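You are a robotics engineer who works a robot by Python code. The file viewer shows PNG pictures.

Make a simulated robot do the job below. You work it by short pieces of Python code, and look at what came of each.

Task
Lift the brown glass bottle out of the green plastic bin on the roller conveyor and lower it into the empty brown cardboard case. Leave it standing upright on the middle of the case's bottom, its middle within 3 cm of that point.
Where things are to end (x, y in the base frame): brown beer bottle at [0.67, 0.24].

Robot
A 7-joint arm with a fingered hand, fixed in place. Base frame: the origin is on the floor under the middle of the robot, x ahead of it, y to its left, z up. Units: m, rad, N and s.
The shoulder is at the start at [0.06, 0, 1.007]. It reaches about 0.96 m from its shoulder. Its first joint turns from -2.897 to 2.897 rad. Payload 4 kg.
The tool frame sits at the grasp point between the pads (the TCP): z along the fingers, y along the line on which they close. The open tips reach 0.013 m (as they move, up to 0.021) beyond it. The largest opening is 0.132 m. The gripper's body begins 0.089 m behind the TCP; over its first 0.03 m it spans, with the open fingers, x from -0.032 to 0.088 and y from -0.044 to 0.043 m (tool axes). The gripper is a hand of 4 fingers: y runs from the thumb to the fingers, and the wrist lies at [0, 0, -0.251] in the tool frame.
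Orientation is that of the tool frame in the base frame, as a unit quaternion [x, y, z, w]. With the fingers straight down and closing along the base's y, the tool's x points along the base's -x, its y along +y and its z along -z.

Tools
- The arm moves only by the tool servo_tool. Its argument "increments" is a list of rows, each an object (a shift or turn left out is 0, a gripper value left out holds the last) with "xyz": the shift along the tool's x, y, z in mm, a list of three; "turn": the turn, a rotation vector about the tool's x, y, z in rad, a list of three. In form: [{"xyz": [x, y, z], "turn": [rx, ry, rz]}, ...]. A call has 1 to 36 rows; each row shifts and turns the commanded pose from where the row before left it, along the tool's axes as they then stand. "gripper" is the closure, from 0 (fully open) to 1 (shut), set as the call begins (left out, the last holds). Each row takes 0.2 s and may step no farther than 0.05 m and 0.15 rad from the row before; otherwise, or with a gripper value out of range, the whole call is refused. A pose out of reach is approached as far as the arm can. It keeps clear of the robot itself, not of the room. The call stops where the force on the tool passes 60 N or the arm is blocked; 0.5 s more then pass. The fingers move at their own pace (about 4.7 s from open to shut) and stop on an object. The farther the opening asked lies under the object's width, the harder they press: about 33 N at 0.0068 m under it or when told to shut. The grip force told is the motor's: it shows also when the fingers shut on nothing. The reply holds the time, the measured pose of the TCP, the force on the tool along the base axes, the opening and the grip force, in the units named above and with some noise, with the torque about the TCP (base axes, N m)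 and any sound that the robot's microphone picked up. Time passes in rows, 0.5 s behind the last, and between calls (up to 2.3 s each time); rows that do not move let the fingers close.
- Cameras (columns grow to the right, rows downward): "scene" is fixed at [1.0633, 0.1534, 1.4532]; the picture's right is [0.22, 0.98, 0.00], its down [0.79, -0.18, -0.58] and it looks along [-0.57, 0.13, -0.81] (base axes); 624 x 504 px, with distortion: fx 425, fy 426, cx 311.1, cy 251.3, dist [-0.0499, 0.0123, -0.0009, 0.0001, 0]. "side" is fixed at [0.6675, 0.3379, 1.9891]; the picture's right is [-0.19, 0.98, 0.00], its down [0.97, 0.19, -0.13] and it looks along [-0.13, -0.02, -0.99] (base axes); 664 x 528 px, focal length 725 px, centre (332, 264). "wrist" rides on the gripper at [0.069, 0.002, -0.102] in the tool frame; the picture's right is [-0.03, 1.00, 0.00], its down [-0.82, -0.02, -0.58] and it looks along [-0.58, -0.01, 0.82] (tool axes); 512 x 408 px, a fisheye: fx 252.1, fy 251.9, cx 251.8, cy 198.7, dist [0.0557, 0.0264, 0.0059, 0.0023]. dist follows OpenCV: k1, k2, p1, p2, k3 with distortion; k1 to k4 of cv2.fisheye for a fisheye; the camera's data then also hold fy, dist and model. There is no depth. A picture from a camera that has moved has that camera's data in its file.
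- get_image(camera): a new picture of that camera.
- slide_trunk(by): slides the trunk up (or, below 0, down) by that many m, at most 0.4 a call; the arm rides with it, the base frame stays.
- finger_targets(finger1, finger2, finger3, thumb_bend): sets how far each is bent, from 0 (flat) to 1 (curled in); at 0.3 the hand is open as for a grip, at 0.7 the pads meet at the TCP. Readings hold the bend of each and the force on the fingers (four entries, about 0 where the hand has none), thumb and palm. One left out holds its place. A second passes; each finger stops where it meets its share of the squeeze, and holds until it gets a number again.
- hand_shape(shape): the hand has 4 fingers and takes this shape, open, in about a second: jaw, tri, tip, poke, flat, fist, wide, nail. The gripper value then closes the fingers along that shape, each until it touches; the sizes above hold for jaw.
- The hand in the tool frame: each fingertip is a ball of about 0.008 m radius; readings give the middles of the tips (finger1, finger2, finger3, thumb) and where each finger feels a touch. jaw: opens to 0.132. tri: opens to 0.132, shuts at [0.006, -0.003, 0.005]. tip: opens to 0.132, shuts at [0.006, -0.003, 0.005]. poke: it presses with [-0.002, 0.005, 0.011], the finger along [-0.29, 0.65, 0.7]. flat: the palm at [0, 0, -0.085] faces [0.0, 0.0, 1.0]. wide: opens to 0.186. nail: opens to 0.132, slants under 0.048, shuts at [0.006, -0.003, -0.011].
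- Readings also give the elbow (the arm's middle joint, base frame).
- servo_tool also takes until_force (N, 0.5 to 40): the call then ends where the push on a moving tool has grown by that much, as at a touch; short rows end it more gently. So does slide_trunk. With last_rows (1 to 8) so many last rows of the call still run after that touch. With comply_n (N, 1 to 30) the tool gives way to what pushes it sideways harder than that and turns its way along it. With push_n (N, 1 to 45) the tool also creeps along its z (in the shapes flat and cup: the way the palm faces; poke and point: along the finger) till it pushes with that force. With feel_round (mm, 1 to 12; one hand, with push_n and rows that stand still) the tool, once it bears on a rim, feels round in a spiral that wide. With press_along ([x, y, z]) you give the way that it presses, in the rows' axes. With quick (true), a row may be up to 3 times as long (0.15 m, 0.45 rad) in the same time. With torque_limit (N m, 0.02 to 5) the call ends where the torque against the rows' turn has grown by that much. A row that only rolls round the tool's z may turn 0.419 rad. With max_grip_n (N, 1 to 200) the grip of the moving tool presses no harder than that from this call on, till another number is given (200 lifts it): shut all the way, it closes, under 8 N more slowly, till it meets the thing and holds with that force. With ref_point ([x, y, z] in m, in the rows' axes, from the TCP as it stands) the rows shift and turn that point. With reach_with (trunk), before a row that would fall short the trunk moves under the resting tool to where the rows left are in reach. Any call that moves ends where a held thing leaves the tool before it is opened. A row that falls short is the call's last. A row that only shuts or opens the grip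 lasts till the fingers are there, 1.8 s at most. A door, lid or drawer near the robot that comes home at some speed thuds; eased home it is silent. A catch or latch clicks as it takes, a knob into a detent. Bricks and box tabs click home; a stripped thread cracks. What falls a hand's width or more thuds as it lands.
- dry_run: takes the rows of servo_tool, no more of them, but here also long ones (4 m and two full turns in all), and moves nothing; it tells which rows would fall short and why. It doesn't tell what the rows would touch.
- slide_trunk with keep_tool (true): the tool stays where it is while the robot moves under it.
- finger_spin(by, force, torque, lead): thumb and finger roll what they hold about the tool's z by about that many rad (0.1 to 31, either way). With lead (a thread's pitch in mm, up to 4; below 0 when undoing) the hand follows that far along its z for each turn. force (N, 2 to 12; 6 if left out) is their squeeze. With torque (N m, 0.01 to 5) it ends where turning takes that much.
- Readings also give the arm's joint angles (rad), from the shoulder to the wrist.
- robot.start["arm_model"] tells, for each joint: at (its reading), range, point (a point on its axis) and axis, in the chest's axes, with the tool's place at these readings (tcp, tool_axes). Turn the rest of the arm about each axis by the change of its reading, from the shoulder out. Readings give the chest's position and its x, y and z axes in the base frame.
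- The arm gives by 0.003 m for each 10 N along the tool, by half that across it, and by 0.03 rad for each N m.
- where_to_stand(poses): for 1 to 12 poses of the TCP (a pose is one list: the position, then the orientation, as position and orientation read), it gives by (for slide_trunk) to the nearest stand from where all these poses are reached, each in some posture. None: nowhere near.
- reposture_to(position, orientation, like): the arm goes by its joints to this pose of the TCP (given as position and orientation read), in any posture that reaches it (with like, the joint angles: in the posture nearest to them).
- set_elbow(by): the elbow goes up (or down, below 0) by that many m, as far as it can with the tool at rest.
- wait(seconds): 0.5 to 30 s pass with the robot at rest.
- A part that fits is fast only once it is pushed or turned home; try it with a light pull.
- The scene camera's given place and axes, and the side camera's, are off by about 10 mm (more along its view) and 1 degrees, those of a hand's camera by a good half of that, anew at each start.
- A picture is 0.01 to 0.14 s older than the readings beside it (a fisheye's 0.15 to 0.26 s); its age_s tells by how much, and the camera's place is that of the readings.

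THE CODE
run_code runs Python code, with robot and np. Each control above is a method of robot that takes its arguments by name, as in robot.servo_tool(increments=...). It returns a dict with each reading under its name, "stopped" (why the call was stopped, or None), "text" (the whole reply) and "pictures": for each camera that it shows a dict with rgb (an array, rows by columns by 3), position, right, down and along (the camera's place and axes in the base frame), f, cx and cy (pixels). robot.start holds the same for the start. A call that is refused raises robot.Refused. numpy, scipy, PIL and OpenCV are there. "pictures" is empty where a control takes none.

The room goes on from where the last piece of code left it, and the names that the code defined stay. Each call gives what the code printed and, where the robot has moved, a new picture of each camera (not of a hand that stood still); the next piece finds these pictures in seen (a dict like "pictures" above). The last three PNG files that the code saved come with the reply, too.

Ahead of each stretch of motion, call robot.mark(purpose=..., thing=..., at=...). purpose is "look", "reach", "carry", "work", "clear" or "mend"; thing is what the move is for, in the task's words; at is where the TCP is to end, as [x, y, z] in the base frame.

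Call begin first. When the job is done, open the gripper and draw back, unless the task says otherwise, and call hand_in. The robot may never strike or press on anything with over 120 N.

Request:
begin()

```text
The code runs in /workdir/runs/start0.
clock: 0.0
position: [0.3676, 0.3933, 0.8827]
orientation: [0.0, 1.0, 0.0, 0.0]
force: [-0.1, -0.3, -0.3]
moment: [-0.05, -0.01, 0.03]
grip_width: 0.1321
gripper_force: 0.0
shape: jaw
bend: [0.3, 0.3, 0.3, 0.3]
finger forces: [0.0, 0.1, 0.0, 0.1, 0.0, 0.0]
fingertips: [[0.018, 0.0739, 0.0047], [-0.0178, 0.0737, 0.0042], [-0.0178, -0.0736, 0.0049], [0.0172, -0.0743, 0.0057]]
joint angles: [-0.916, 0.52, -0.01, 1.717, 0.007, 0.902, -0.668]
elbow: [0.1936, 0.1728, 1.3047]
trunk travel left (down, up): [-0.452, 0.138]
chest position: [-0.0003, -0.0002, 1.0073]
chest axes: [[1.0, 0.0004, -0.0001], [-0.0004, 1.0, -0.0001], [0.0001, 0.0001, 1.0]]
at 0 s; pictures: scene, wrist, side
```

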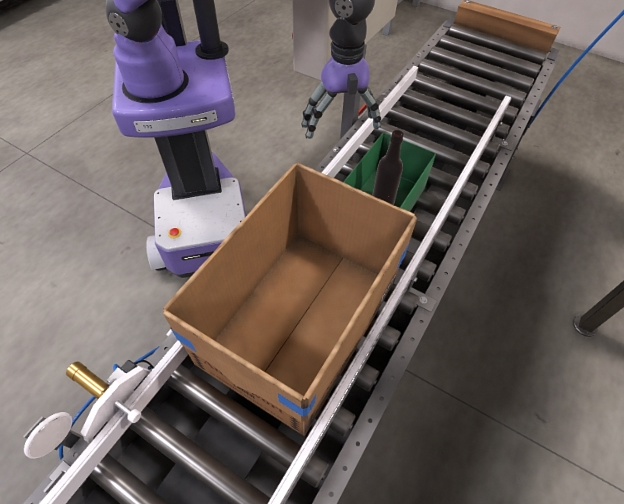

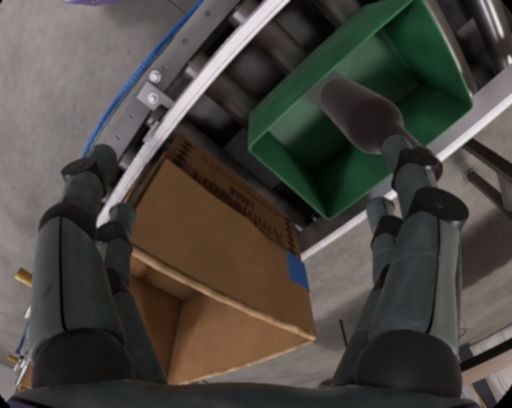

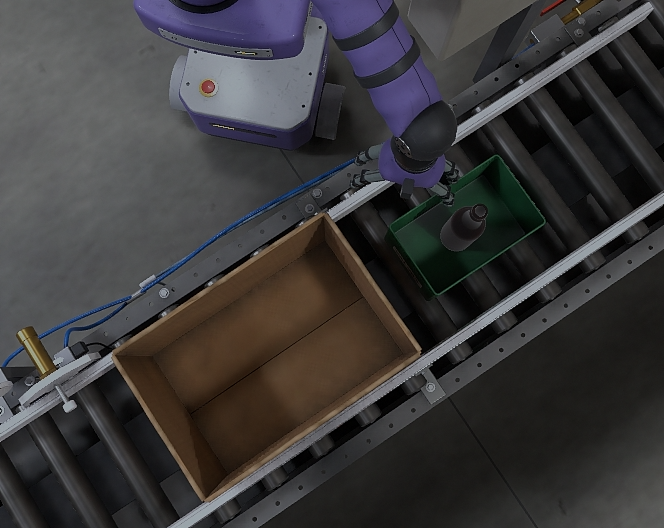

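```python
import numpy as np, cv2, os
from PIL import Image
print(os.getcwd())
S=robot.start
for k,v in S.items():
    if k not in('pictures','text'): print(k,v)
for c,p in S['pictures'].items():
    print(c,{k:(v if k!='rgb' else v.shape) for k,v in p.items()})
def crop(p,box,s,name,gain=1.0):
    im=p['rgb'] if isinstance(p,dict) else p
    x0,y0,x1,y1=box
    im=np.asarray(im)[y0:y1,x0:x1].astype(np.float32)
    im=255*np.clip(im/255*gain,0,1)
    im=cv2.resize(im,None,fx=s,fy=s,interpolation=cv2.INTER_CUBIC)
    Image.fromarray(np.clip(im,0,255).astype(np.uint8)).save(name)
P=S['pictures']
crop(P['scene'],(320,100,460,240),7,'a.png',1.6)
crop(P['side'],(380,140,560,310),6,'b.png',2.2)
crop(P['wrist'],(240,0,500,240),4,'c.png',1.5)
```

```text
/workdir/runs/start0
stopped None
clock 0.0
position [0.3676, 0.3933, 0.8827]
orientation [0.0, 1.0, 0.0, 0.0]
force [-0.1, -0.3, -0.3]
moment [-0.05, -0.01, 0.03]
grip_width 0.1321
gripper_force 0.0
shape jaw
bend [0.3, 0.3, 0.3, 0.3]
finger forces [0.0, 0.1, 0.0, 0.1, 0.0, 0.0]
fingertips [[0.018, 0.0739, 0.0047], [-0.0178, 0.0737, 0.0042], [-0.0178, -0.0736, 0.0049], [0.0172, -0.0743, 0.0057]]
joint angles [-0.916, 0.52, -0.01, 1.717, 0.007, 0.902, -0.668]
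elbow [0.1936, 0.1728, 1.3047]
trunk travel left (down, up) [-0.452, 0.138]
chest position [-0.0003, -0.0002, 1.0073]
chest axes [[1.0, 0.0004, -0.0001], [-0.0004, 1.0, -0.0001], [0.0001, 0.0001, 1.0]]
arm_model {'at': [-0.91577, 0.52011, -0.0103, 1.71758, 0.00663, 0.90303, -0.66794], 'range': [[-2.86234, 2.86234], [-1.46608, 2.05949], [-2.56563, 2.56563], [0.03491, 2.56563], [-2.86234, 2.86234], [-2.00713, 2.00713], [-3.00197, 3.00197]], 'point': [[0.0599, -0.0001, -0.1654], [0.0598, -0.0001, 0.0002], [0.0934, 0.0436, 0.0965], [0.1918, 0.1711, 0.3024], [0.2575, 0.2547, 0.2665], [0.3668, 0.3933, 0.1275], [0.3668, 0.3934, 0.0575]], 'axis': [[0.0001, 0.0001, -1.0], [-0.7931, 0.6091, 0.0], [0.3026, 0.394, 0.8679], [-0.7876, 0.6161, -0.0051], [0.4867, 0.617, -0.6184], [-0.7851, 0.6194, 0.0], [0.0006, 0.0008, -1.0]], 'slides': [False, False, False, False, False, False, False], 'tcp': [0.3669, 0.3935, -0.1238], 'tool_axes': [[-1.0, 0.0, -0.0006], [0.0, 1.0, 0.0008], [0.0006, 0.0008, -1.0]]}
scene {'position': array([1.0633, 0.1534, 1.4532]), 'right': array([0.2181, 0.9759, 0.    ]), 'down': array([ 0.7923, -0.177 , -0.5839]), 'along': array([-0.5699,  0.1273, -0.8118]), 'f': 425.0, 'cx': 311.1, 'cy': 251.3, 'fy': 426.0, 'dist': array([-0.0499,  0.0123, -0.0009,  0.0001,  0.    ]), 'model': 'radial', 'age_s': 0.022, 'rgb': (504, 624, 3)}
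wrist {'position': array([0.2972, 0.3958, 0.9841]), 'right': array([2.570e-02, 9.997e-01, 4.000e-04]), 'down': array([ 0.8159, -0.0212,  0.5778]), 'along': array([ 0.5777, -0.0145, -0.8162]), 'f': 252.1, 'cx': 251.8, 'cy': 198.7, 'fy': 251.9, 'dist': array([0.0557, 0.0264, 0.0059, 0.0023]), 'model': 'fisheye', 'age_s': 0.236, 'rgb': (408, 512, 3)}
side {'position': array([0.6675, 0.3379, 1.9891]), 'right': array([-0.1875,  0.9823,  0.    ]), 'down': array([ 0.9739,  0.1859, -0.1302]), 'along': array([-0.1278, -0.0244, -0.9915]), 'f': 725.3, 'cx': 332.0, 'cy': 264.0, 'age_s': 0.027, 'rgb': (528, 664, 3)}
at 0 s; pictures: a.png, b.png, c.png
```

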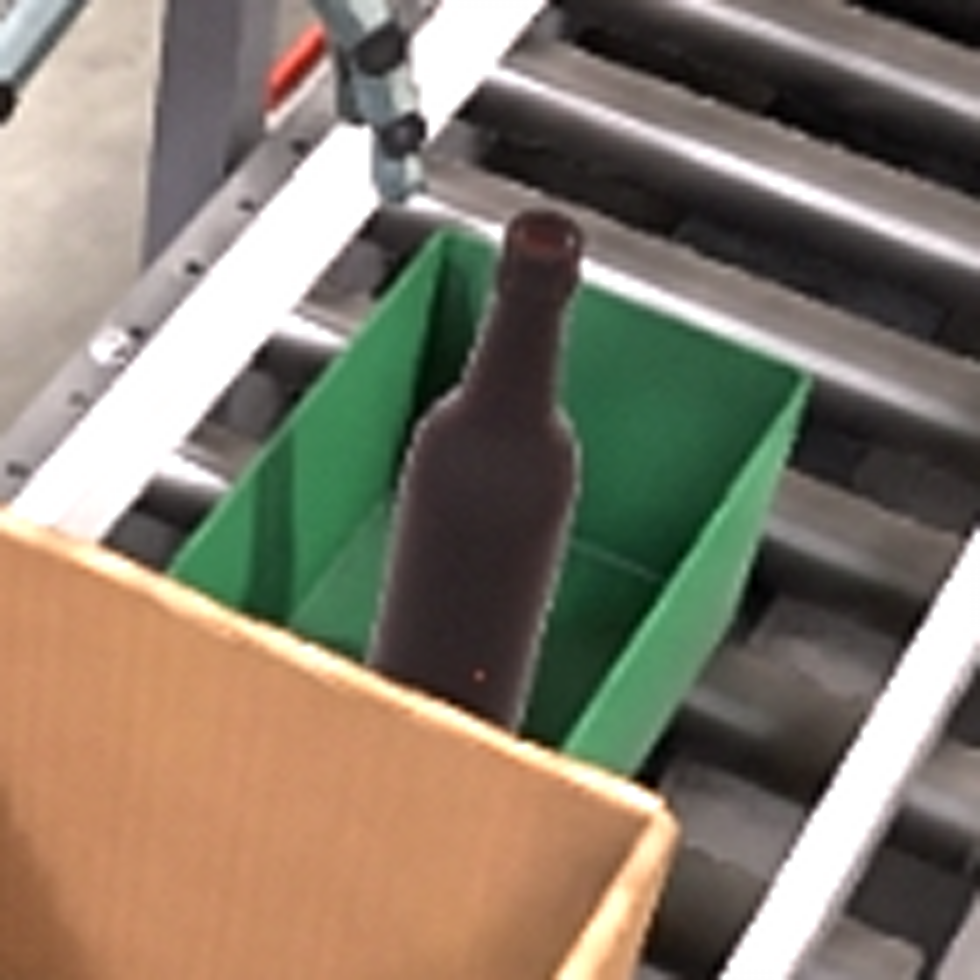

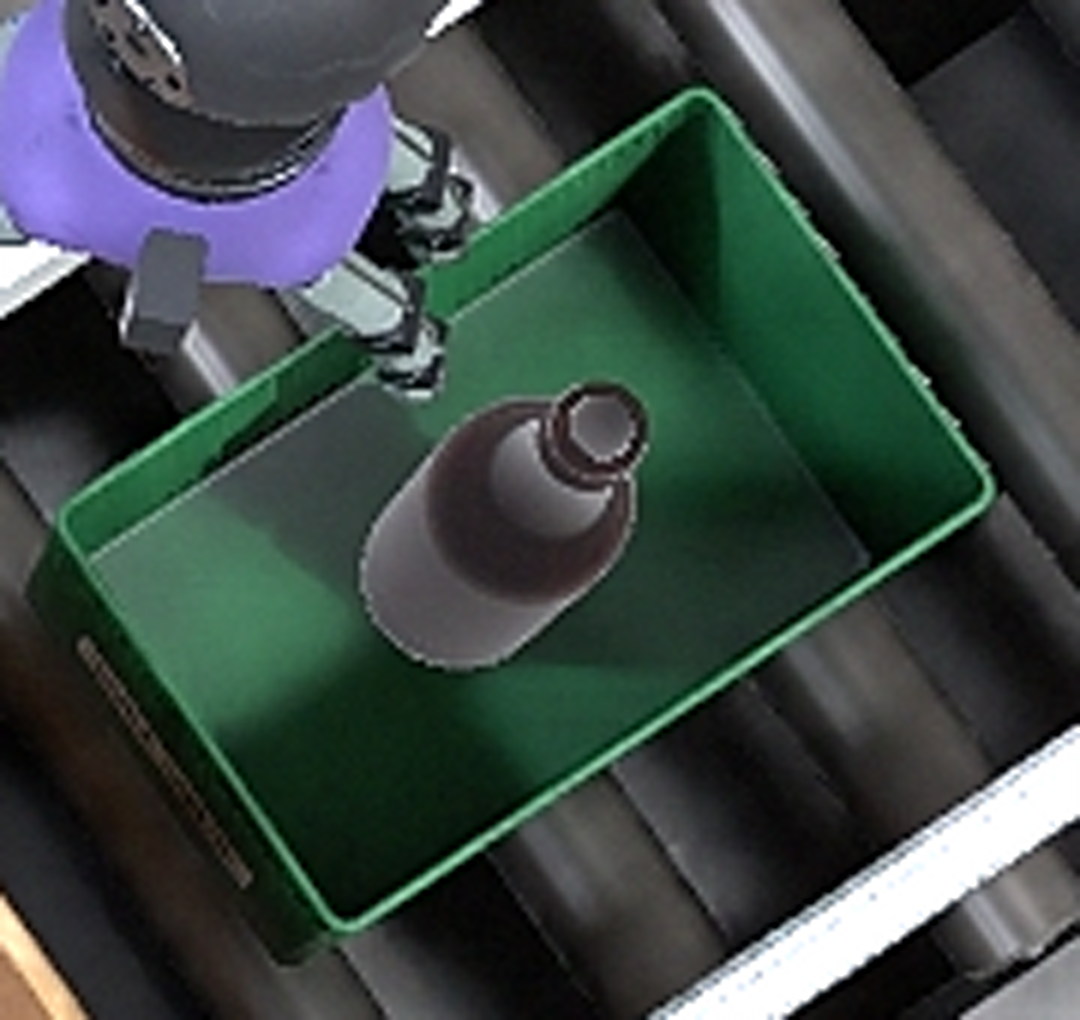

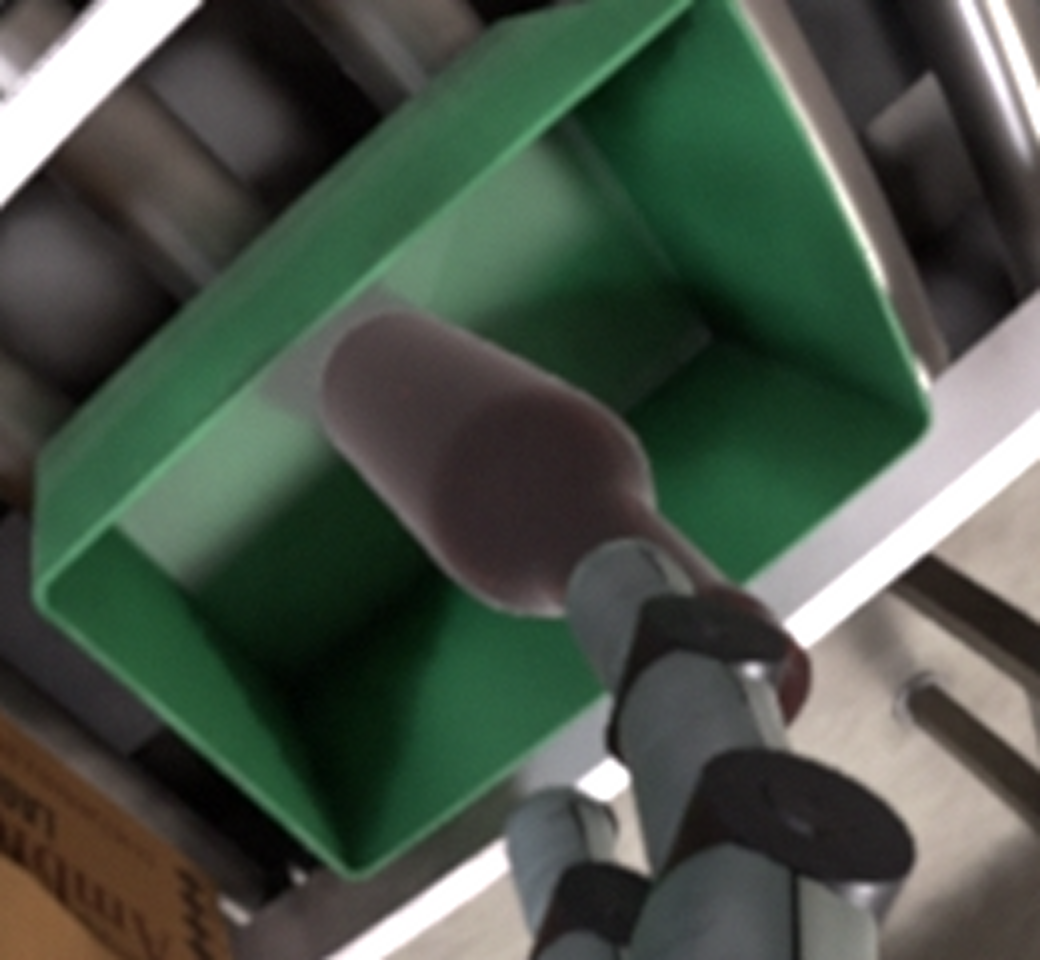

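```python
crop(P['scene'],(150,150,430,450),4,'a.png',1.2)
crop(P['side'],(100,200,440,520),3.5,'b.png',2.0)
crop(P['wrist'],(110,110,340,400),4,'c.png',1.5)
```

```text
at 0 s; pictures: a.png, b.png, c.png
```

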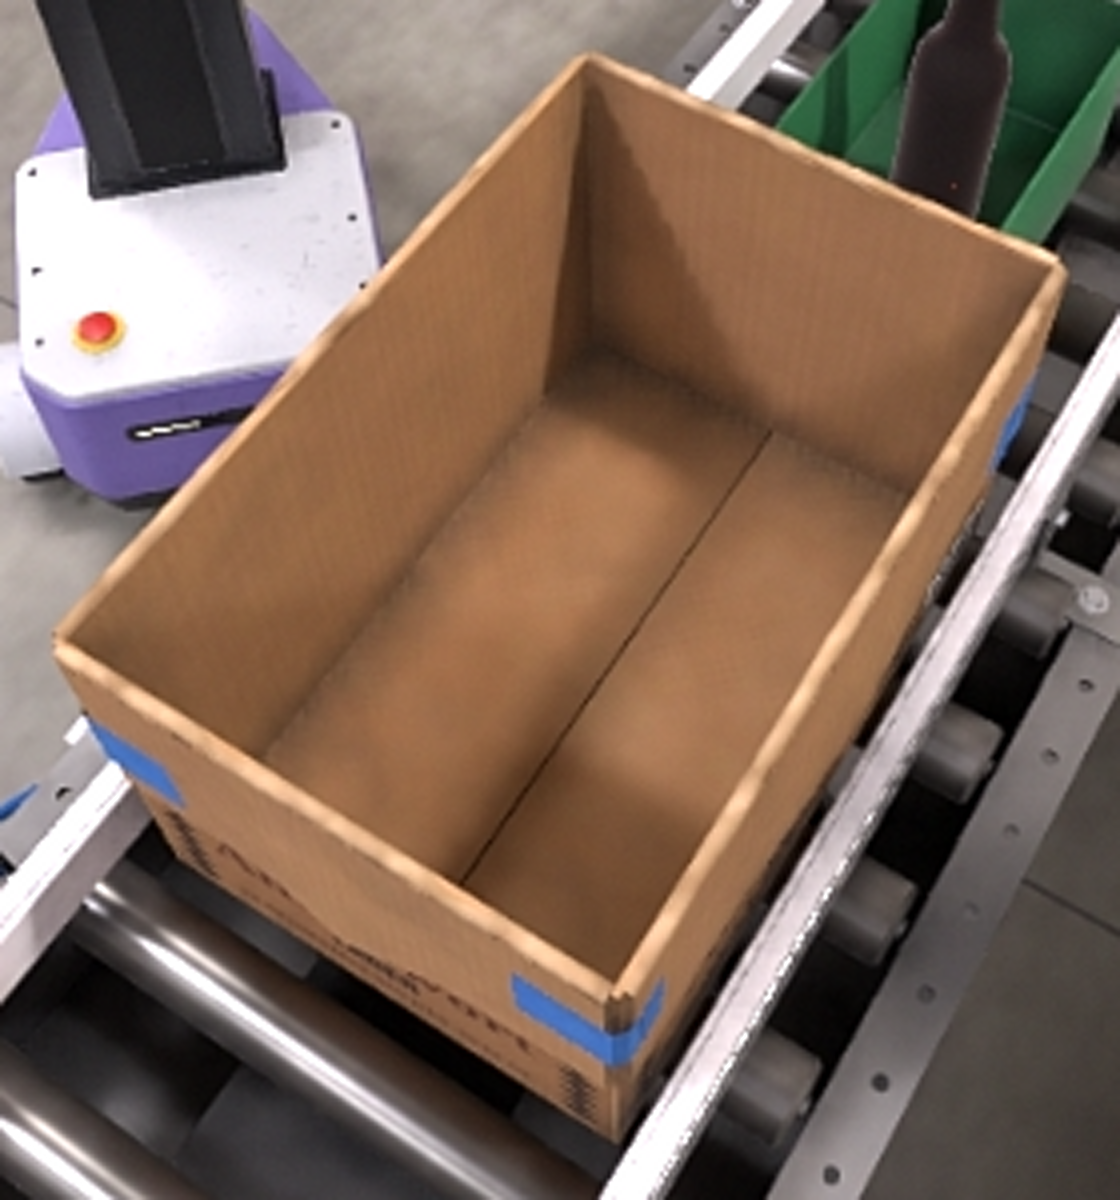

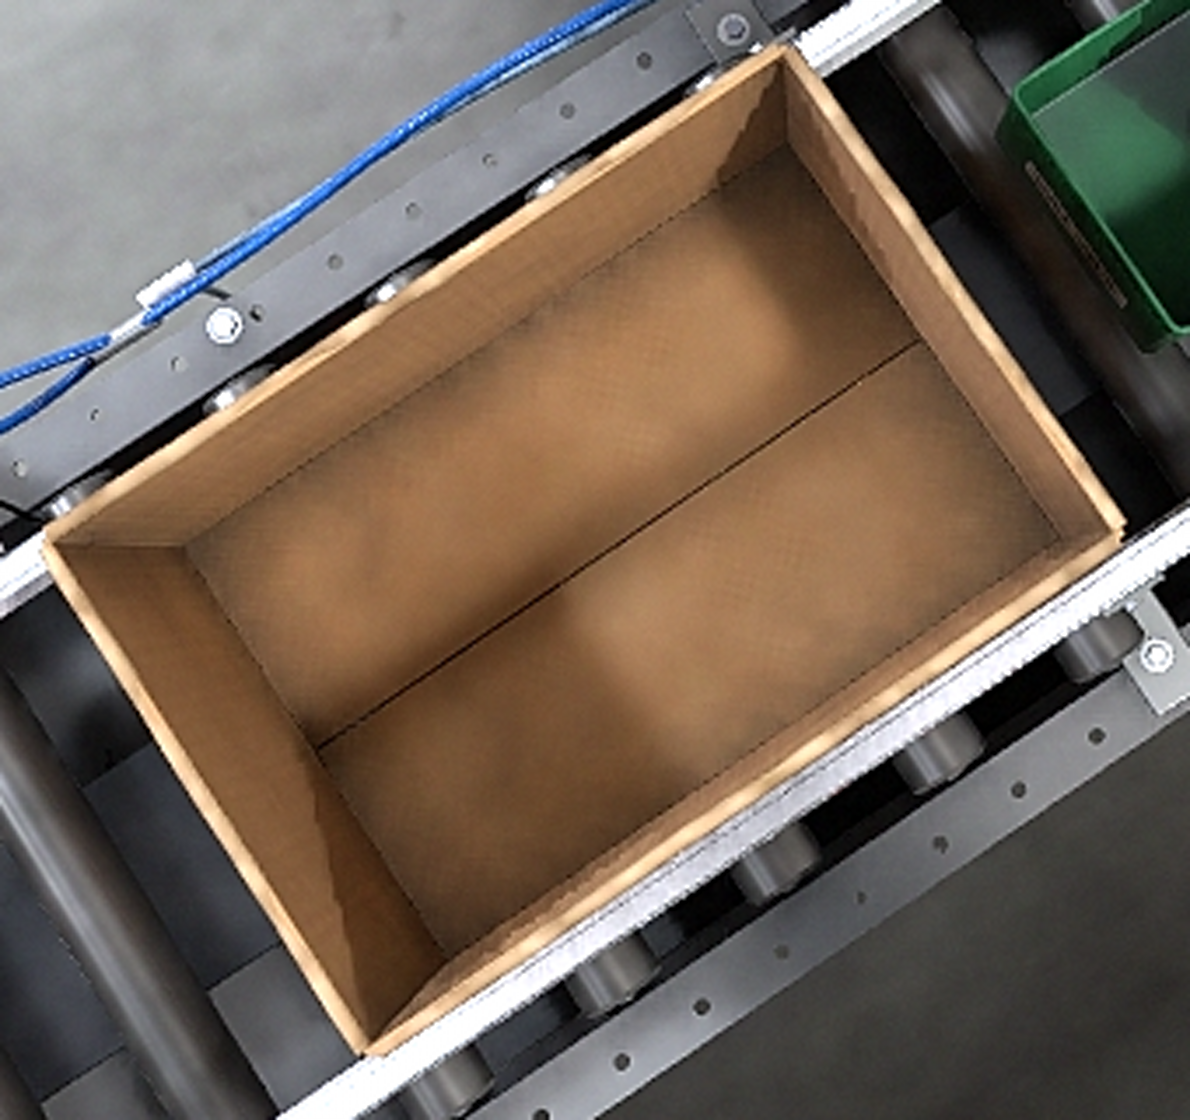

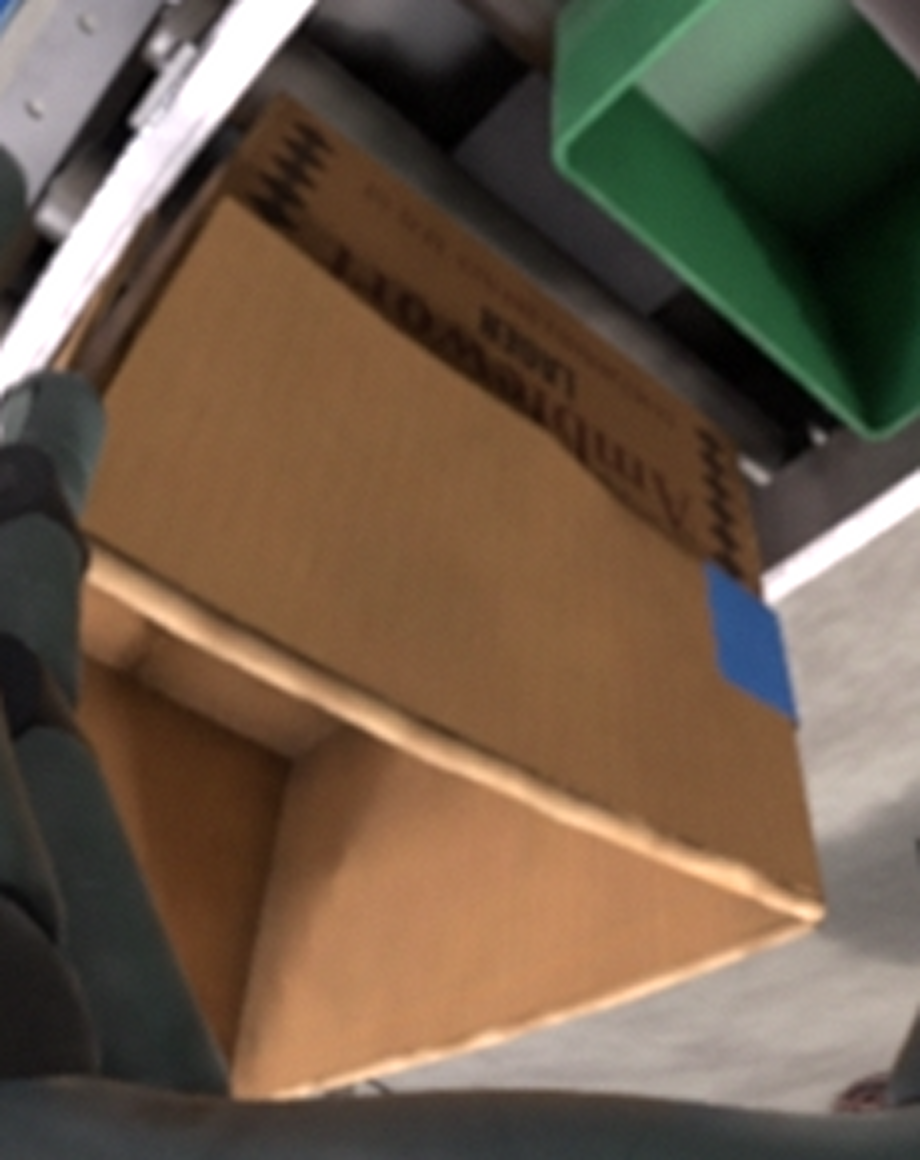

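```python
from scipy.spatial.transform import Rotation as Rot
from scipy.optimize import least_squares
def KD(p):
    return np.array([[p['f'],0,p['cx']],[0,p.get('fy',p['f']),p['cy']],[0,0,1.]]), np.array(p.get('dist',np.zeros(5)),float)
def camR(p):
    M=np.stack([p['right'],p['down'],p['along']],1); U,_,V=np.linalg.svd(M); return U@V
def ray(p,uv):
    K,D=KD(p); a=np.array([[uv]],float)
    if p.get('model')=='fisheye': n=cv2.fisheye.undistortPoints(a,K,D)[0,0]
    else: n=cv2.undistortPoints(a,K,D)[0,0]
    d=camR(p)@np.array([n[0],n[1],1]); return np.array(p['position']),d/np.linalg.norm(d)
def proj(p,X):
    X=np.atleast_2d(X).astype(float); K,D=KD(p)
    c=(X-p['position'])@camR(p)
    if p.get('model')=='fisheye':
        r=np.hypot(c[:,0],c[:,1]); th=np.arctan2(r,c[:,2]); td=th*(1+D[0]*th**2+D[1]*th**4+D[2]*th**6+D[3]*th**8)
        return np.stack([K[0,0]*td*c[:,0]/r+K[0,2],K[1,1]*td*c[:,1]/r+K[1,2]],1)
    return cv2.projectPoints(c,np.zeros(3),np.zeros(3),K,D)[0][:,0]
def tri(rs):
    A=np.zeros((3,3));b=np.zeros(3)
    for o,d in rs:
        M=np.eye(3)-np.outer(d,d);A+=M;b+=M@o
    X=np.linalg.solve(A,b)
    return X,[np.linalg.norm(np.cross(X-o,d)) for o,d in rs]
def atz(p,uv,z):
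    o,d=ray(p,uv); return o+d*(z-o[2])/d[2]
def U(x0,y0,s): return lambda u,v:(x0+(u+.5)/s-.5,y0+(v+.5)/s-.5)
sc1=U(320,100,7);si1=U(380,140,6);w1=U(240,0,4);sc2=U(150,150,4);si2=U(100,200,3.5);w2=U(110,110,4)
obs={
'mouth':{'scene':sc1(544,236),'side':si1(600,428)},
'binA':{'scene':sc1(446,229),'side':si1(700,90)},
'binB':{'scene':sc1(808,373),'side':si1(992,492),'wrist':w1(928,425)},
'binC':{'side':si1(343,930),'wrist':w1(354,874)},
'binD':{'side':si1(63,518),'wrist':w1(40,596)},
'cA':{'scene':sc2(588,58),'side':si2(785,48)},
'cB':{'scene':sc2(1060,264),'side':si2(1120,532),'wrist':w2(818,914)},
'cC':{'scene':sc2(620,1000),'side':si2(368,1050)},
'cD':{'scene':sc2(59,645),'side':si2(48,540)},
'seam1':{'scene':sc2(772,431),'side':si2(919,341)},
'botA':{'scene':sc2(592,345),'side':si2(789,143)},
'bolt':{'scene':sc2(1092,599),'side':si2(1156,655)},
'estop':{'scene':sc2(97,326),'side':(207.5,86.5)},
}
for k,o in obs.items():
    X,e=tri([ray(P[c],uv) for c,uv in o.items()]); print(k,X.round(4),np.round(e,4))
R0=Rot.from_quat(S['orientation']).as_matrix()
tips=np.array(S['fingertips'])@R0.T+S['position']
for c in P: print(c,proj(P[c],tips).round(1))
crop(P['scene'],(290,50,400,150),9,'a.png',1.3)
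crop(P['side'],(340,120,480,220),8,'b.png',2.0)
```

```text
mouth [0.3889 0.5098 0.8615] [0.0152 0.0152]
binA [0.2593 0.5377 0.7581] [0.0168 0.0168]
binB [0.3494 0.6446 0.7437] [0.0172 0.02   0.0048]
binC [0.5223 0.4978 0.7175] [0.0001 0.0001]
binD [0.4164 0.3929 0.7159] [0.0026 0.0026]
cA [0.4439 0.2729 0.8701] [0.0103 0.0103]
cB [0.6171 0.4631 0.8524] [0.016  0.0149 0.0062]
cC [0.9013 0.187  0.8884] [0.0061 0.0061]
cD [0.7218 0.0059 0.8798] [0.0043 0.0043]
seam1 [0.5405 0.3583 0.6551] [0.0139 0.0139]
botA [0.4493 0.271  0.6456] [0.0133 0.0133]
bolt [0.6749 0.5101 0.6312] [0.017 0.017]
estop [ 0.0833 -0.0936  0.316 ] [0.0152 0.0152]
scene [[380.8 119. ]
 [386.1 129.2]
 [318.1 139.3]
 [314.  129.1]]
wrist [[395.1 159.2]
 [378.3 214.9]
 [126.9 219.2]
 [107.2 166.4]]
side [[450.8 174.3]
 [446.9 196.1]
 [354.3 179. ]
 [357.9 157.7]]
at 0 s; pictures: a.png, b.png
```

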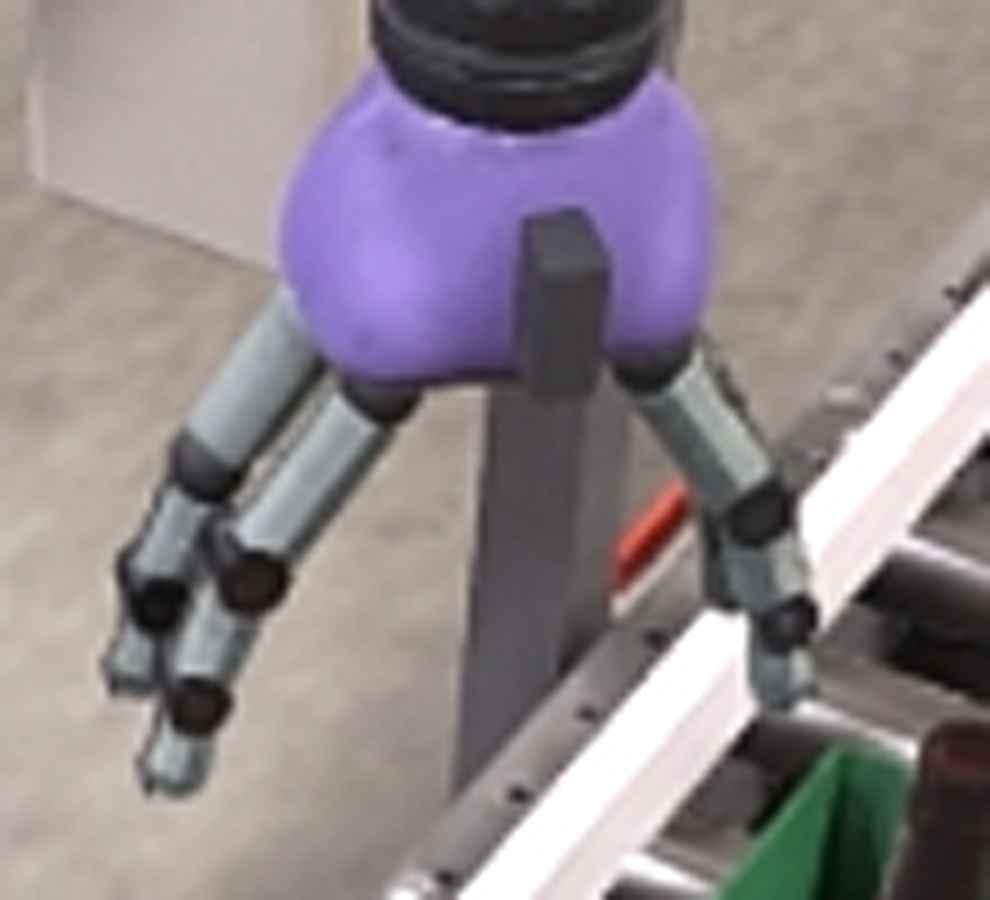

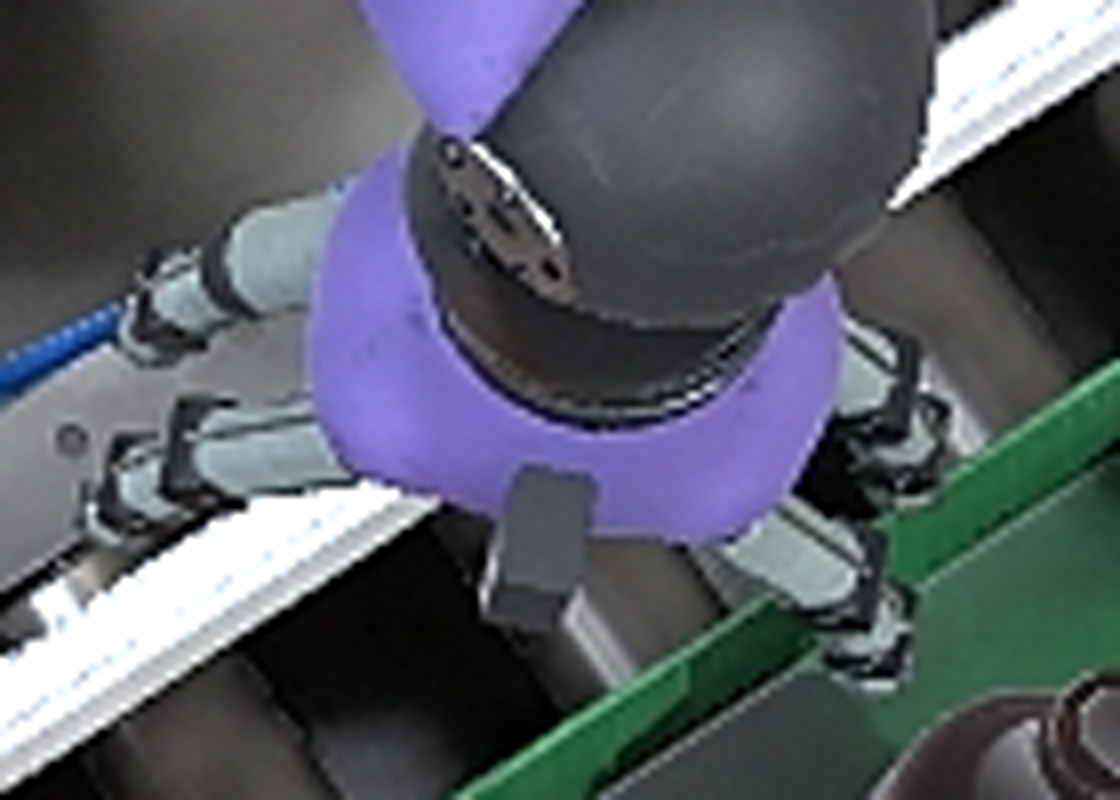

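```python
sc3=U(290,50,9);si3=U(340,120,8)
known=[('scene',tips[1],sc3(782,682),1.2),('scene',tips[2],sc3(172,770),1.2),('scene',tips[3],sc3(133,668),1.2),
('side',tips[0],si3(900,472),1.5),('side',tips[1],si3(865,655),1.5),('side',tips[2],si3(115,512),1.5),('side',tips[3],si3(152,333),1.5)]
obs['seam2']={'side':si2(318,749)}
obs['botB']={'side':si2(1061,539)}
obs['botC']={'side':si2(449,957),'wrist':w2(293,762)}
obs['botD']={'side':si2(185,548)}
obs['bbA']={'side':si1(615,210),'wrist':w1(565,118)}
obs['bbB']={'side':si1(870,562),'wrist':w1(708,335)}
def adj(p,x):
    q=dict(p); R=Rot.from_rotvec(x[3:6]).as_matrix()@camR(p)
    q['position']=np.array(p['position'])+x[:3]; q['right'],q['down'],q['along']=R.T; return q
names=list(obs)
def init(k):
    o=obs[k]
    if len(o)>1: return tri([ray(P[c],uv) for c,uv in o.items()])[0]
    return atz(P['side'],o['side'],0.63)
cams=['scene','side','wrist']
def res(x):
    C={c:adj(P[c],x[6*i:6*i+6]) for i,c in enumerate(cams)}
    X=dict(zip(names,x[18:].reshape(-1,3)))
    r=[]
    for i,c in enumerate(cams):
        s=0.55 if c=='wrist' else 1
        r+=list(x[6*i:6*i+3]/(0.008*s))+list(x[6*i+3:6*i+6]/(0.012*s))
    for k,o in obs.items():
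        for c,uv in o.items(): r+=list((proj(C[c],X[k])[0]-uv)/0.8)
    for c,Xk,uv,s in known: r+=list((proj(C[c],Xk)[0]-uv)/s)
    for g in (['cA','cB','cC','cD'],['binA','binB','binC','binD'],['botA','botB','botC','botD','seam1','seam2'],['bbA','bbB']):
        z=np.array([X[k][2] for k in g]); r+=list((z-z.mean())/0.0015)
    for g in ('c','bin','bot'):
        a,b,c,d=[X[g+k] for k in 'ABCD']
        r+=list((a+c-b-d)[:2]/0.002); r.append((np.linalg.norm(a-c)-np.linalg.norm(b-d))/0.002)
    r+=list((sum(X['c'+k]-X['bot'+k] for k in 'ABCD')/4)[:2]/0.0015)
    return np.array(r)
x0=np.r_[np.zeros(18),np.concatenate([init(k) for k in names])]
sol=least_squares(res,x0,loss='soft_l1')
print(sol.cost); print(sol.x[:18].reshape(3,6).round(4))
C={c:adj(P[c],sol.x[6*i:6*i+6]) for i,c in enumerate(cams)}
X=dict(zip(names,sol.x[18:].reshape(-1,3)))
cov=np.linalg.inv(sol.jac.T@sol.jac); sd=np.sqrt(np.diag(cov))[18:].reshape(-1,3)
for k,s in zip(names,sd): print(k,X[k].round(4),s.round(4),{c:(proj(C[c],X[k])[0]-uv).round(1) for c,uv in obs[k].items()})
for c,Xk,uv,s in known: print(c,(proj(C[c],Xk)[0]-uv).round(1))
print('case centre',sum(X['bot'+k] for k in 'ABCD')/4, np.linalg.norm(X['cA']-X['cB']),np.linalg.norm(X['cA']-X['cD']))
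print('bin centre',sum(X['bin'+k] for k in 'ABCD')/4)
```

```text
35.24305492784543
[[ 0.0075  0.0006  0.0042  0.0098 -0.0111 -0.0147]
 [-0.0024  0.0011 -0.0106 -0.0005  0.0061  0.0081]
 [ 0.0031  0.0004  0.0004  0.0013 -0.0014  0.0001]]
mouth [0.3817 0.5236 0.8428] [0.0024 0.002  0.0042] {'scene': array([0.1, 0. ]), 'side': array([-0.1, -0.1])}
binA [0.2484 0.5538 0.7336] [0.0028 0.0023 0.004 ] {'scene': array([-0. ,  0.2]), 'side': array([ 0.3, -0. ])}
binB [0.3504 0.6565 0.7335] [0.0025 0.0029 0.0039] {'scene': array([-0., -0.]), 'side': array([ 0. , -0.3]), 'wrist': array([-0.2,  0.2])}
binC [0.5137 0.4936 0.733 ] [0.0021 0.002  0.0039] {'side': array([-0.2, -0.1]), 'wrist': array([0.4, 0.2])}
binD [0.4118 0.3916 0.7338] [0.002  0.0016 0.004 ] {'side': array([-0.6,  0.1]), 'wrist': array([ 0.1, -0.1])}
cA [0.4357 0.2818 0.8496] [0.002  0.0017 0.0032] {'scene': array([-0.5, -0. ]), 'side': array([0.4, 0.1])}
cB [0.62   0.469  0.8496] [0.0024 0.002  0.003 ] {'scene': array([0.2, 0.4]), 'side': array([ 0. , -0.2]), 'wrist': array([-0. ,  0.1])}
cC [0.9012 0.1922 0.8493] [0.0043 0.0034 0.0035] {'scene': array([-0.3, -0.4]), 'side': array([0.3, 0.2])}
cD [0.7161 0.0055 0.8497] [0.0037 0.0037 0.0034] {'scene': array([-0. ,  0.3]), 'side': array([-0.1, -0.1])}
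seam1 [0.5314 0.3713 0.6176] [0.0026 0.0022 0.0052] {'scene': array([0.1, 0.3]), 'side': array([-0. , -0.2])}
botA [0.4401 0.2814 0.6169] [0.0024 0.002  0.0053] {'scene': array([ 0.3, -0.9]), 'side': array([-0.2,  0.3])}
bolt [0.6706 0.5287 0.5922] [0.0033 0.0033 0.007 ] {'scene': array([0.7, 0.1]), 'side': array([-0.4, -0.3])}
estop [ 0.0604 -0.0928  0.2652] [0.0085 0.0058 0.0154] {'scene': array([-0.4, -0. ]), 'side': array([0.2, 0.1])}
seam2 [0.8051 0.1022 0.6174] [0.0043 0.0039 0.0054] {'side': array([-0., -0.])}
botB [0.6207 0.465  0.6174] [0.0028 0.0025 0.0054] {'side': array([-0.3, -0.2])}
botC [0.8962 0.1927 0.6175] [0.0046 0.0036 0.0052] {'side': array([-0. ,  0.4]), 'wrist': array([ 0.1, -0.3])}
botD [0.7162 0.0096 0.6174] [0.004  0.004  0.0054] {'side': array([ 0.1, -0.2])}
bbA [0.2769 0.5724 0.6215] [0.0034 0.0048 0.0081] {'side': array([ 8.4, 12.7]), 'wrist': array([-1.3, -0.7])}
bbB [0.3498 0.6502 0.6196] [0.0032 0.0041 0.0076] {'side': array([-0.4, -1.2]), 'wrist': array([0.4, 0.8])}
scene [-0.5 -0.6]
scene [ 0.  -0.4]
scene [0.2 0.8]
side [-0.2  0.8]
side [ 0.1 -0.1]
side [ 0.5 -0.2]
side [-0.3  0.7]
case centre [0.66830923 0.23717911 0.61732036] 0.2627058313233443 0.3936464888763707
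bin centre [0.38107132 0.5238738  0.73347338]
at 0 s; pictures: none, as the robot has not moved
```

```python
obs['bbA']={'side':si1(615,210)}
sol=least_squares(res,sol.x,loss='soft_l1'); print(sol.cost)
C={c:adj(P[c],sol.x[6*i:6*i+6]) for i,c in enumerate(cams)}
X=dict(zip(names,sol.x[18:].reshape(-1,3)))
for k in names: print(k,X[k].round(4))
print(sol.x[:18].reshape(3,6).round(4))
def overlay(cam,rgb,box,s,name,circles,gain=1.6,pts=[]):
    x0,y0,x1,y1=box
    im=np.clip(np.asarray(rgb)[y0:y1,x0:x1].astype(np.float32)*gain,0,255)
    im=np.clip(cv2.resize(im,None,fx=s,fy=s,interpolation=cv2.INTER_CUBIC),0,255).astype(np.uint8).copy()
    t=np.linspace(0,2*np.pi,40,endpoint=False)
    for (c,r) in circles:
        uv=proj(cam,np.array(c)+np.stack([r*np.cos(t),r*np.sin(t),0*t],1))
        for u,v in uv: cv2.circle(im,(int(round((u-x0+.5)*s-.5)),int(round((v-y0+.5)*s-.5))),1,(255,255,0),-1)
    for p in pts:
        u,v=proj(cam,p)[0]; cv2.drawMarker(im,(int(round((u-x0+.5)*s-.5)),int(round((v-y0+.5)*s-.5))),(0,255,255),cv2.MARKER_CROSS,12,1)
    Image.fromarray(im).save(name)
m=X['mouth']
prof=[(0,0.013),(0.02,0.0135),(0.07,0.018),(0.095,0.0305),(0.228,0.0305)]
cir=[(m-[0,0,d],r) for d,r in prof]
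overlay(C['scene'],P['scene']['rgb'],(355,120,425,215),11,'a.png',cir)
overlay(C['side'],P['side']['rgb'],(425,190,505,265),12,'b.png',cir,2.2)
overlay(C['wrist'],P['wrist']['rgb'],(300,60,460,200),6,'c.png',cir)
```

```text
7.70236773273353
mouth [0.3816 0.5235 0.843 ]
binA [0.2487 0.5534 0.7344]
binB [0.3507 0.6561 0.7343]
binC [0.5135 0.4937 0.7336]
binD [0.4118 0.392  0.7344]
cA [0.4358 0.2817 0.8496]
cB [0.62   0.4692 0.8496]
cC [0.9015 0.1927 0.8493]
cD [0.7166 0.0057 0.8497]
seam1 [0.5314 0.3713 0.6176]
botA [0.4402 0.2813 0.617 ]
bolt [0.6704 0.5288 0.5923]
estop [ 0.061  -0.0934  0.2661]
seam2 [0.8055 0.1024 0.6174]
botB [0.6206 0.4651 0.6175]
botC [0.8965 0.1931 0.6176]
botD [0.7167 0.0098 0.6174]
bbA [0.2532 0.5531 0.6149]
bbB [0.3502 0.6525 0.6149]
[[ 0.0083  0.0013  0.0042  0.0097 -0.0105 -0.0137]
 [-0.002   0.002  -0.0104 -0.001   0.0064  0.0092]
 [ 0.0035  0.0011  0.      0.0014 -0.0018 -0.0007]]
at 0 s; pictures: a.png, b.png, c.png
```

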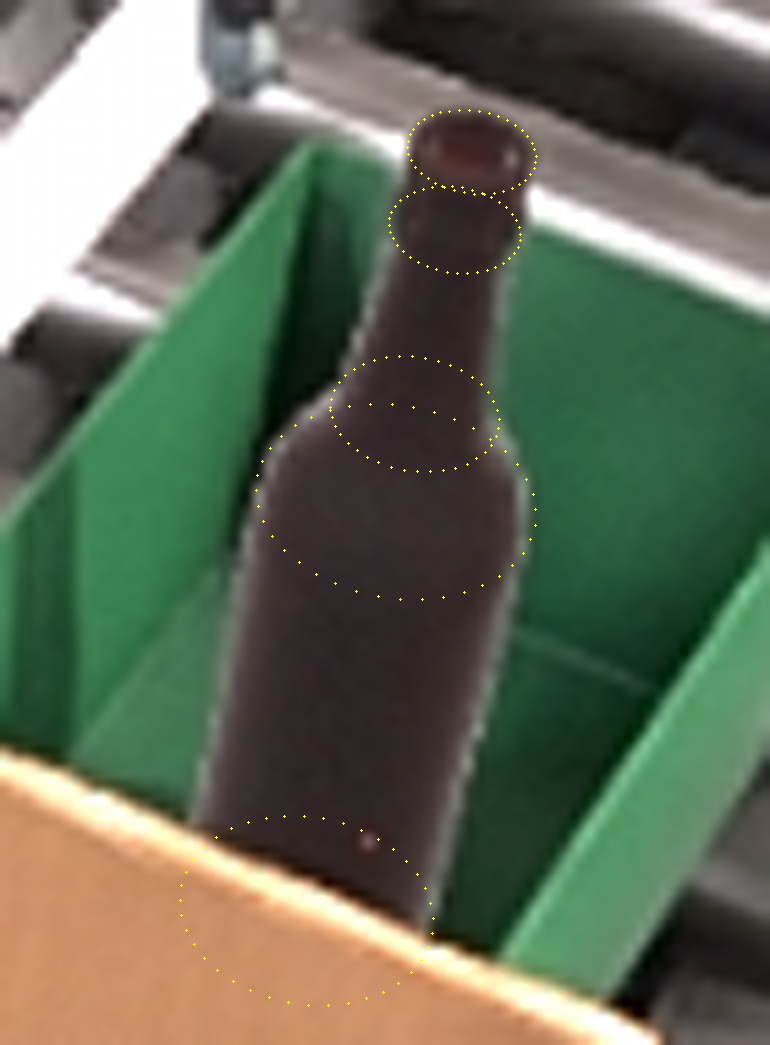

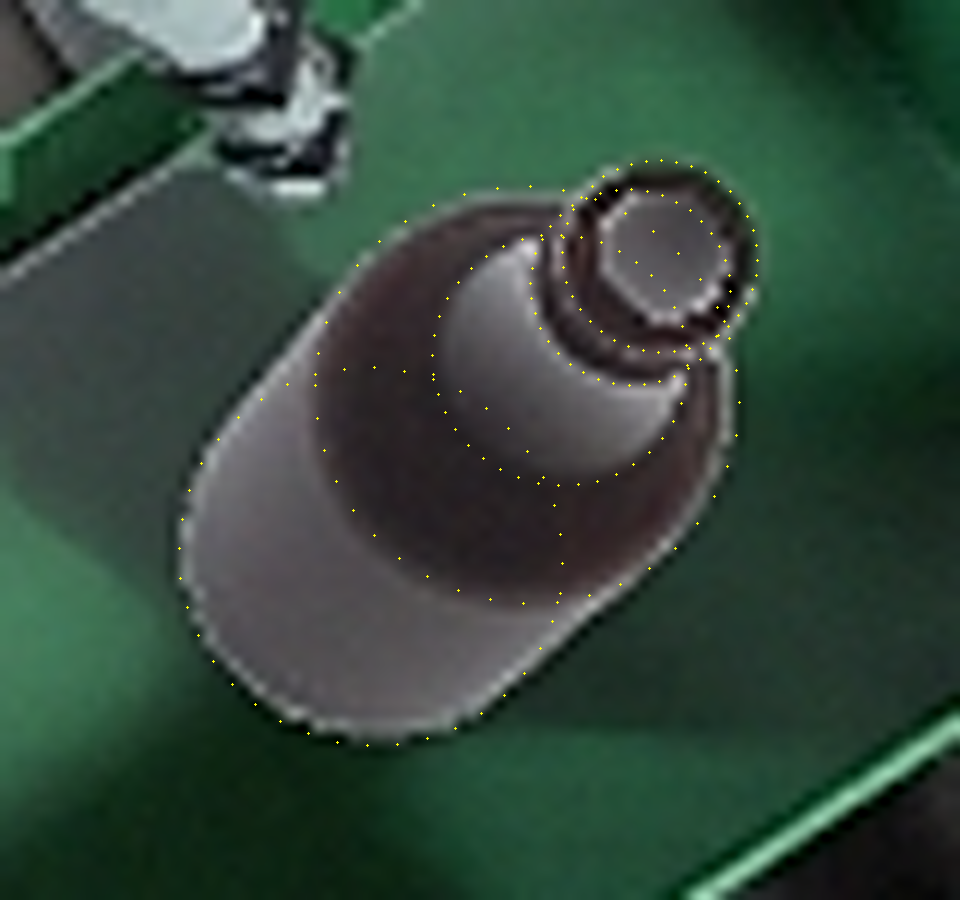

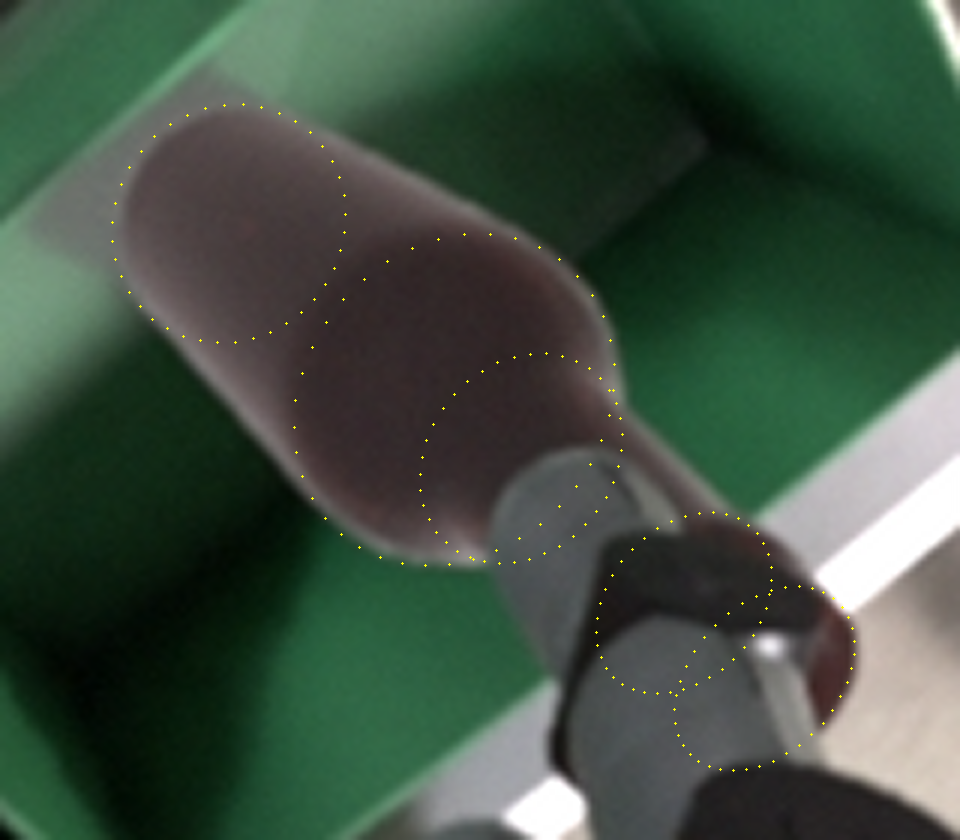

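```python
q=[0,1,0,0]
way=[np.array(S['position']),np.array([0.3816,0.5235,0.87]),np.array([0.3816,0.5235,0.793]),np.array([0.3816,0.5235,0.95]),np.array([0.40,0.505,1.04]),np.array([0.47,0.44,1.07]),np.array([0.58,0.33,1.07]),np.array([0.65,0.26,1.03]),np.array([0.669,0.238,0.95]),np.array([0.669,0.238,0.795])]
rows=[{'xyz':list((R0.T@(b-a))*1000)} for a,b in zip(way[:-1],way[1:])]
print(robot.dry_run(increments=rows)['text'])
print(robot.where_to_stand(poses=[list(map(float,w))+q for w in way[1:]])['text'])
am=S['arm_model']; pt=np.array(am['point'])
print(np.linalg.norm(pt[3]-pt[1]),np.linalg.norm(pt[5]-pt[3]))
for w in way: print(w, np.linalg.norm(w+[0,0,0.251]-[0.06,0,1.007]).round(3))
```

```text
every row is in reach
fingertips at the last pose, as now bent (base frame): [[0.651, 0.312, 0.79], [0.687, 0.312, 0.79], [0.687, 0.164, 0.79], [0.651, 0.164, 0.79]]
by: 0.1
0.37156194638310314 0.3325475154019347
[0.3676 0.3933 0.8827] 0.515
[0.3816 0.5235 0.87  ] 0.625
[0.3816 0.5235 0.793 ] 0.616
[0.3816 0.5235 0.95  ] 0.644
[0.4   0.505 1.04 ] 0.672
[0.47 0.44 1.07] 0.678
[0.58 0.33 1.07] 0.691
[0.65 0.26 1.03] 0.701
[0.669 0.238 0.95 ] 0.682
[0.669 0.238 0.795] 0.655
at 0 s; pictures: scene, wrist, side
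```

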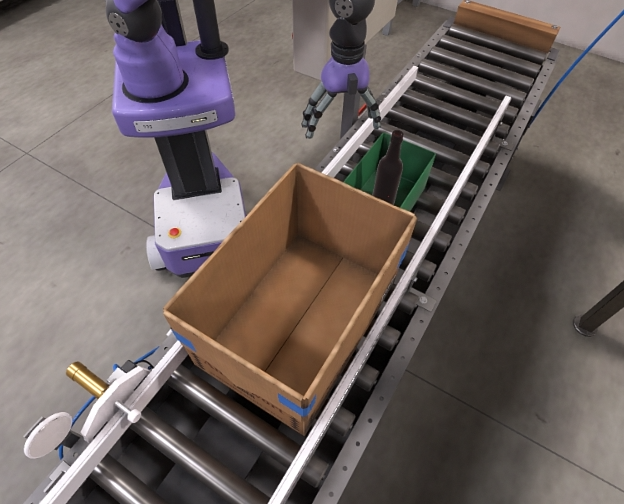

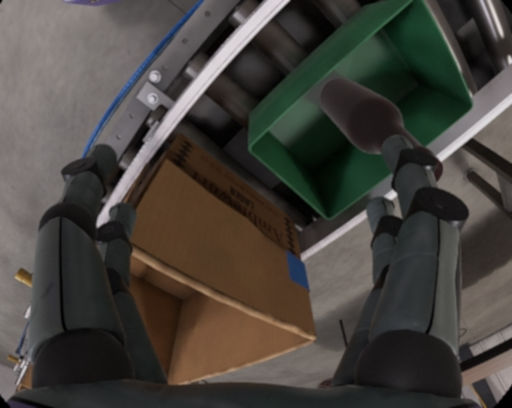

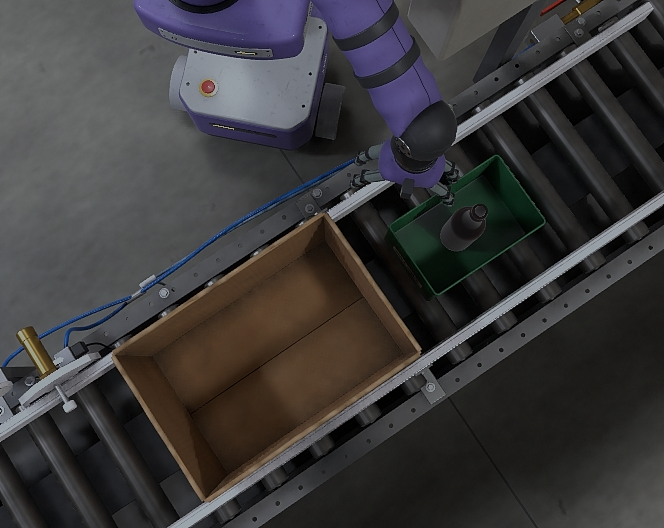

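```python
from scipy.interpolate import BSpline
def curve(ctrl,n,ease=True):
    ctrl=np.array(ctrl,float); k=min(3,len(ctrl)-1)
    t=np.r_[np.zeros(k),np.linspace(0,1,len(ctrl)-k+1),np.ones(k)]
    pts=BSpline(t,ctrl,k)(np.linspace(0,1,600))
    s=np.r_[0,np.cumsum(np.linalg.norm(np.diff(pts,axis=0),axis=1))]
    u=np.linspace(0,1,n+1)
    if ease: u=u*u*(3-2*u)
    return np.stack([np.interp(u*s[-1],s,pts[:,i]) for i in range(3)],1)
def torows(pts,R=R0):
    return [{'xyz':[float(v) for v in (R.T@d)*1000]} for d in np.diff(pts,axis=0)]
cmd=np.array(S['position'])
g=np.array([0.3816,0.5235,0.850])
pts=curve([cmd,[0.374,0.455,0.888],[0.3816,0.5235,0.893],g],8)
print(pts.round(4))
robot.mark(purpose='reach',thing='brown glass bottle',at=[0.3816,0.5235,0.793])
r=robot.servo_tool(increments=torows(pts),gripper=0.3); cmd=g
print(r['text'])
```

```text
[[0.3676 0.3933 0.8827]
 [0.3683 0.3997 0.8832]
 [0.37   0.4164 0.8846]
 [0.3725 0.4402 0.8859]
 [0.3755 0.4674 0.8858]
 [0.3784 0.4943 0.8819]
 [0.3807 0.5152 0.8711]
 [0.3815 0.5229 0.8564]
 [0.3816 0.5235 0.85  ]]
clock: 2.2
position: [0.3793, 0.5242, 0.8493]
orientation: [0.0, 1.0, 0.0, 0.0]
force: [0.1, -0.9, -0.9]
moment: [0.02, -0.01, 0.01]
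grip_width: 0.0913
gripper_force: 0.0
shape: jaw
bend: [0.42, 0.42, 0.42, 0.43]
finger forces: [0.0, 0.0, 0.1, 0.0, 0.0, 0.1]
fingertips: [[0.0184, 0.0541, 0.0041], [-0.0177, 0.0542, 0.0051], [-0.0172, -0.0541, 0.005], [0.0186, -0.0541, 0.0058]]
joint angles: [-1.016, 0.859, 0.016, 1.194, -0.012, 1.089, -0.539]
elbow: [0.2186, 0.2606, 1.22]
joints allow a turn about the tool's z of: [4.014, -2.793]
trunk travel left (down, up): [-0.452, 0.138]
chest position: [-0.0004, -0.0002, 1.0073]
chest axes: [[1.0, 0.0004, -0.0001], [-0.0004, 1.0, -0.0001], [0.0001, 0.0001, 1.0]]
at 2 s; pictures: scene, wrist, side
```

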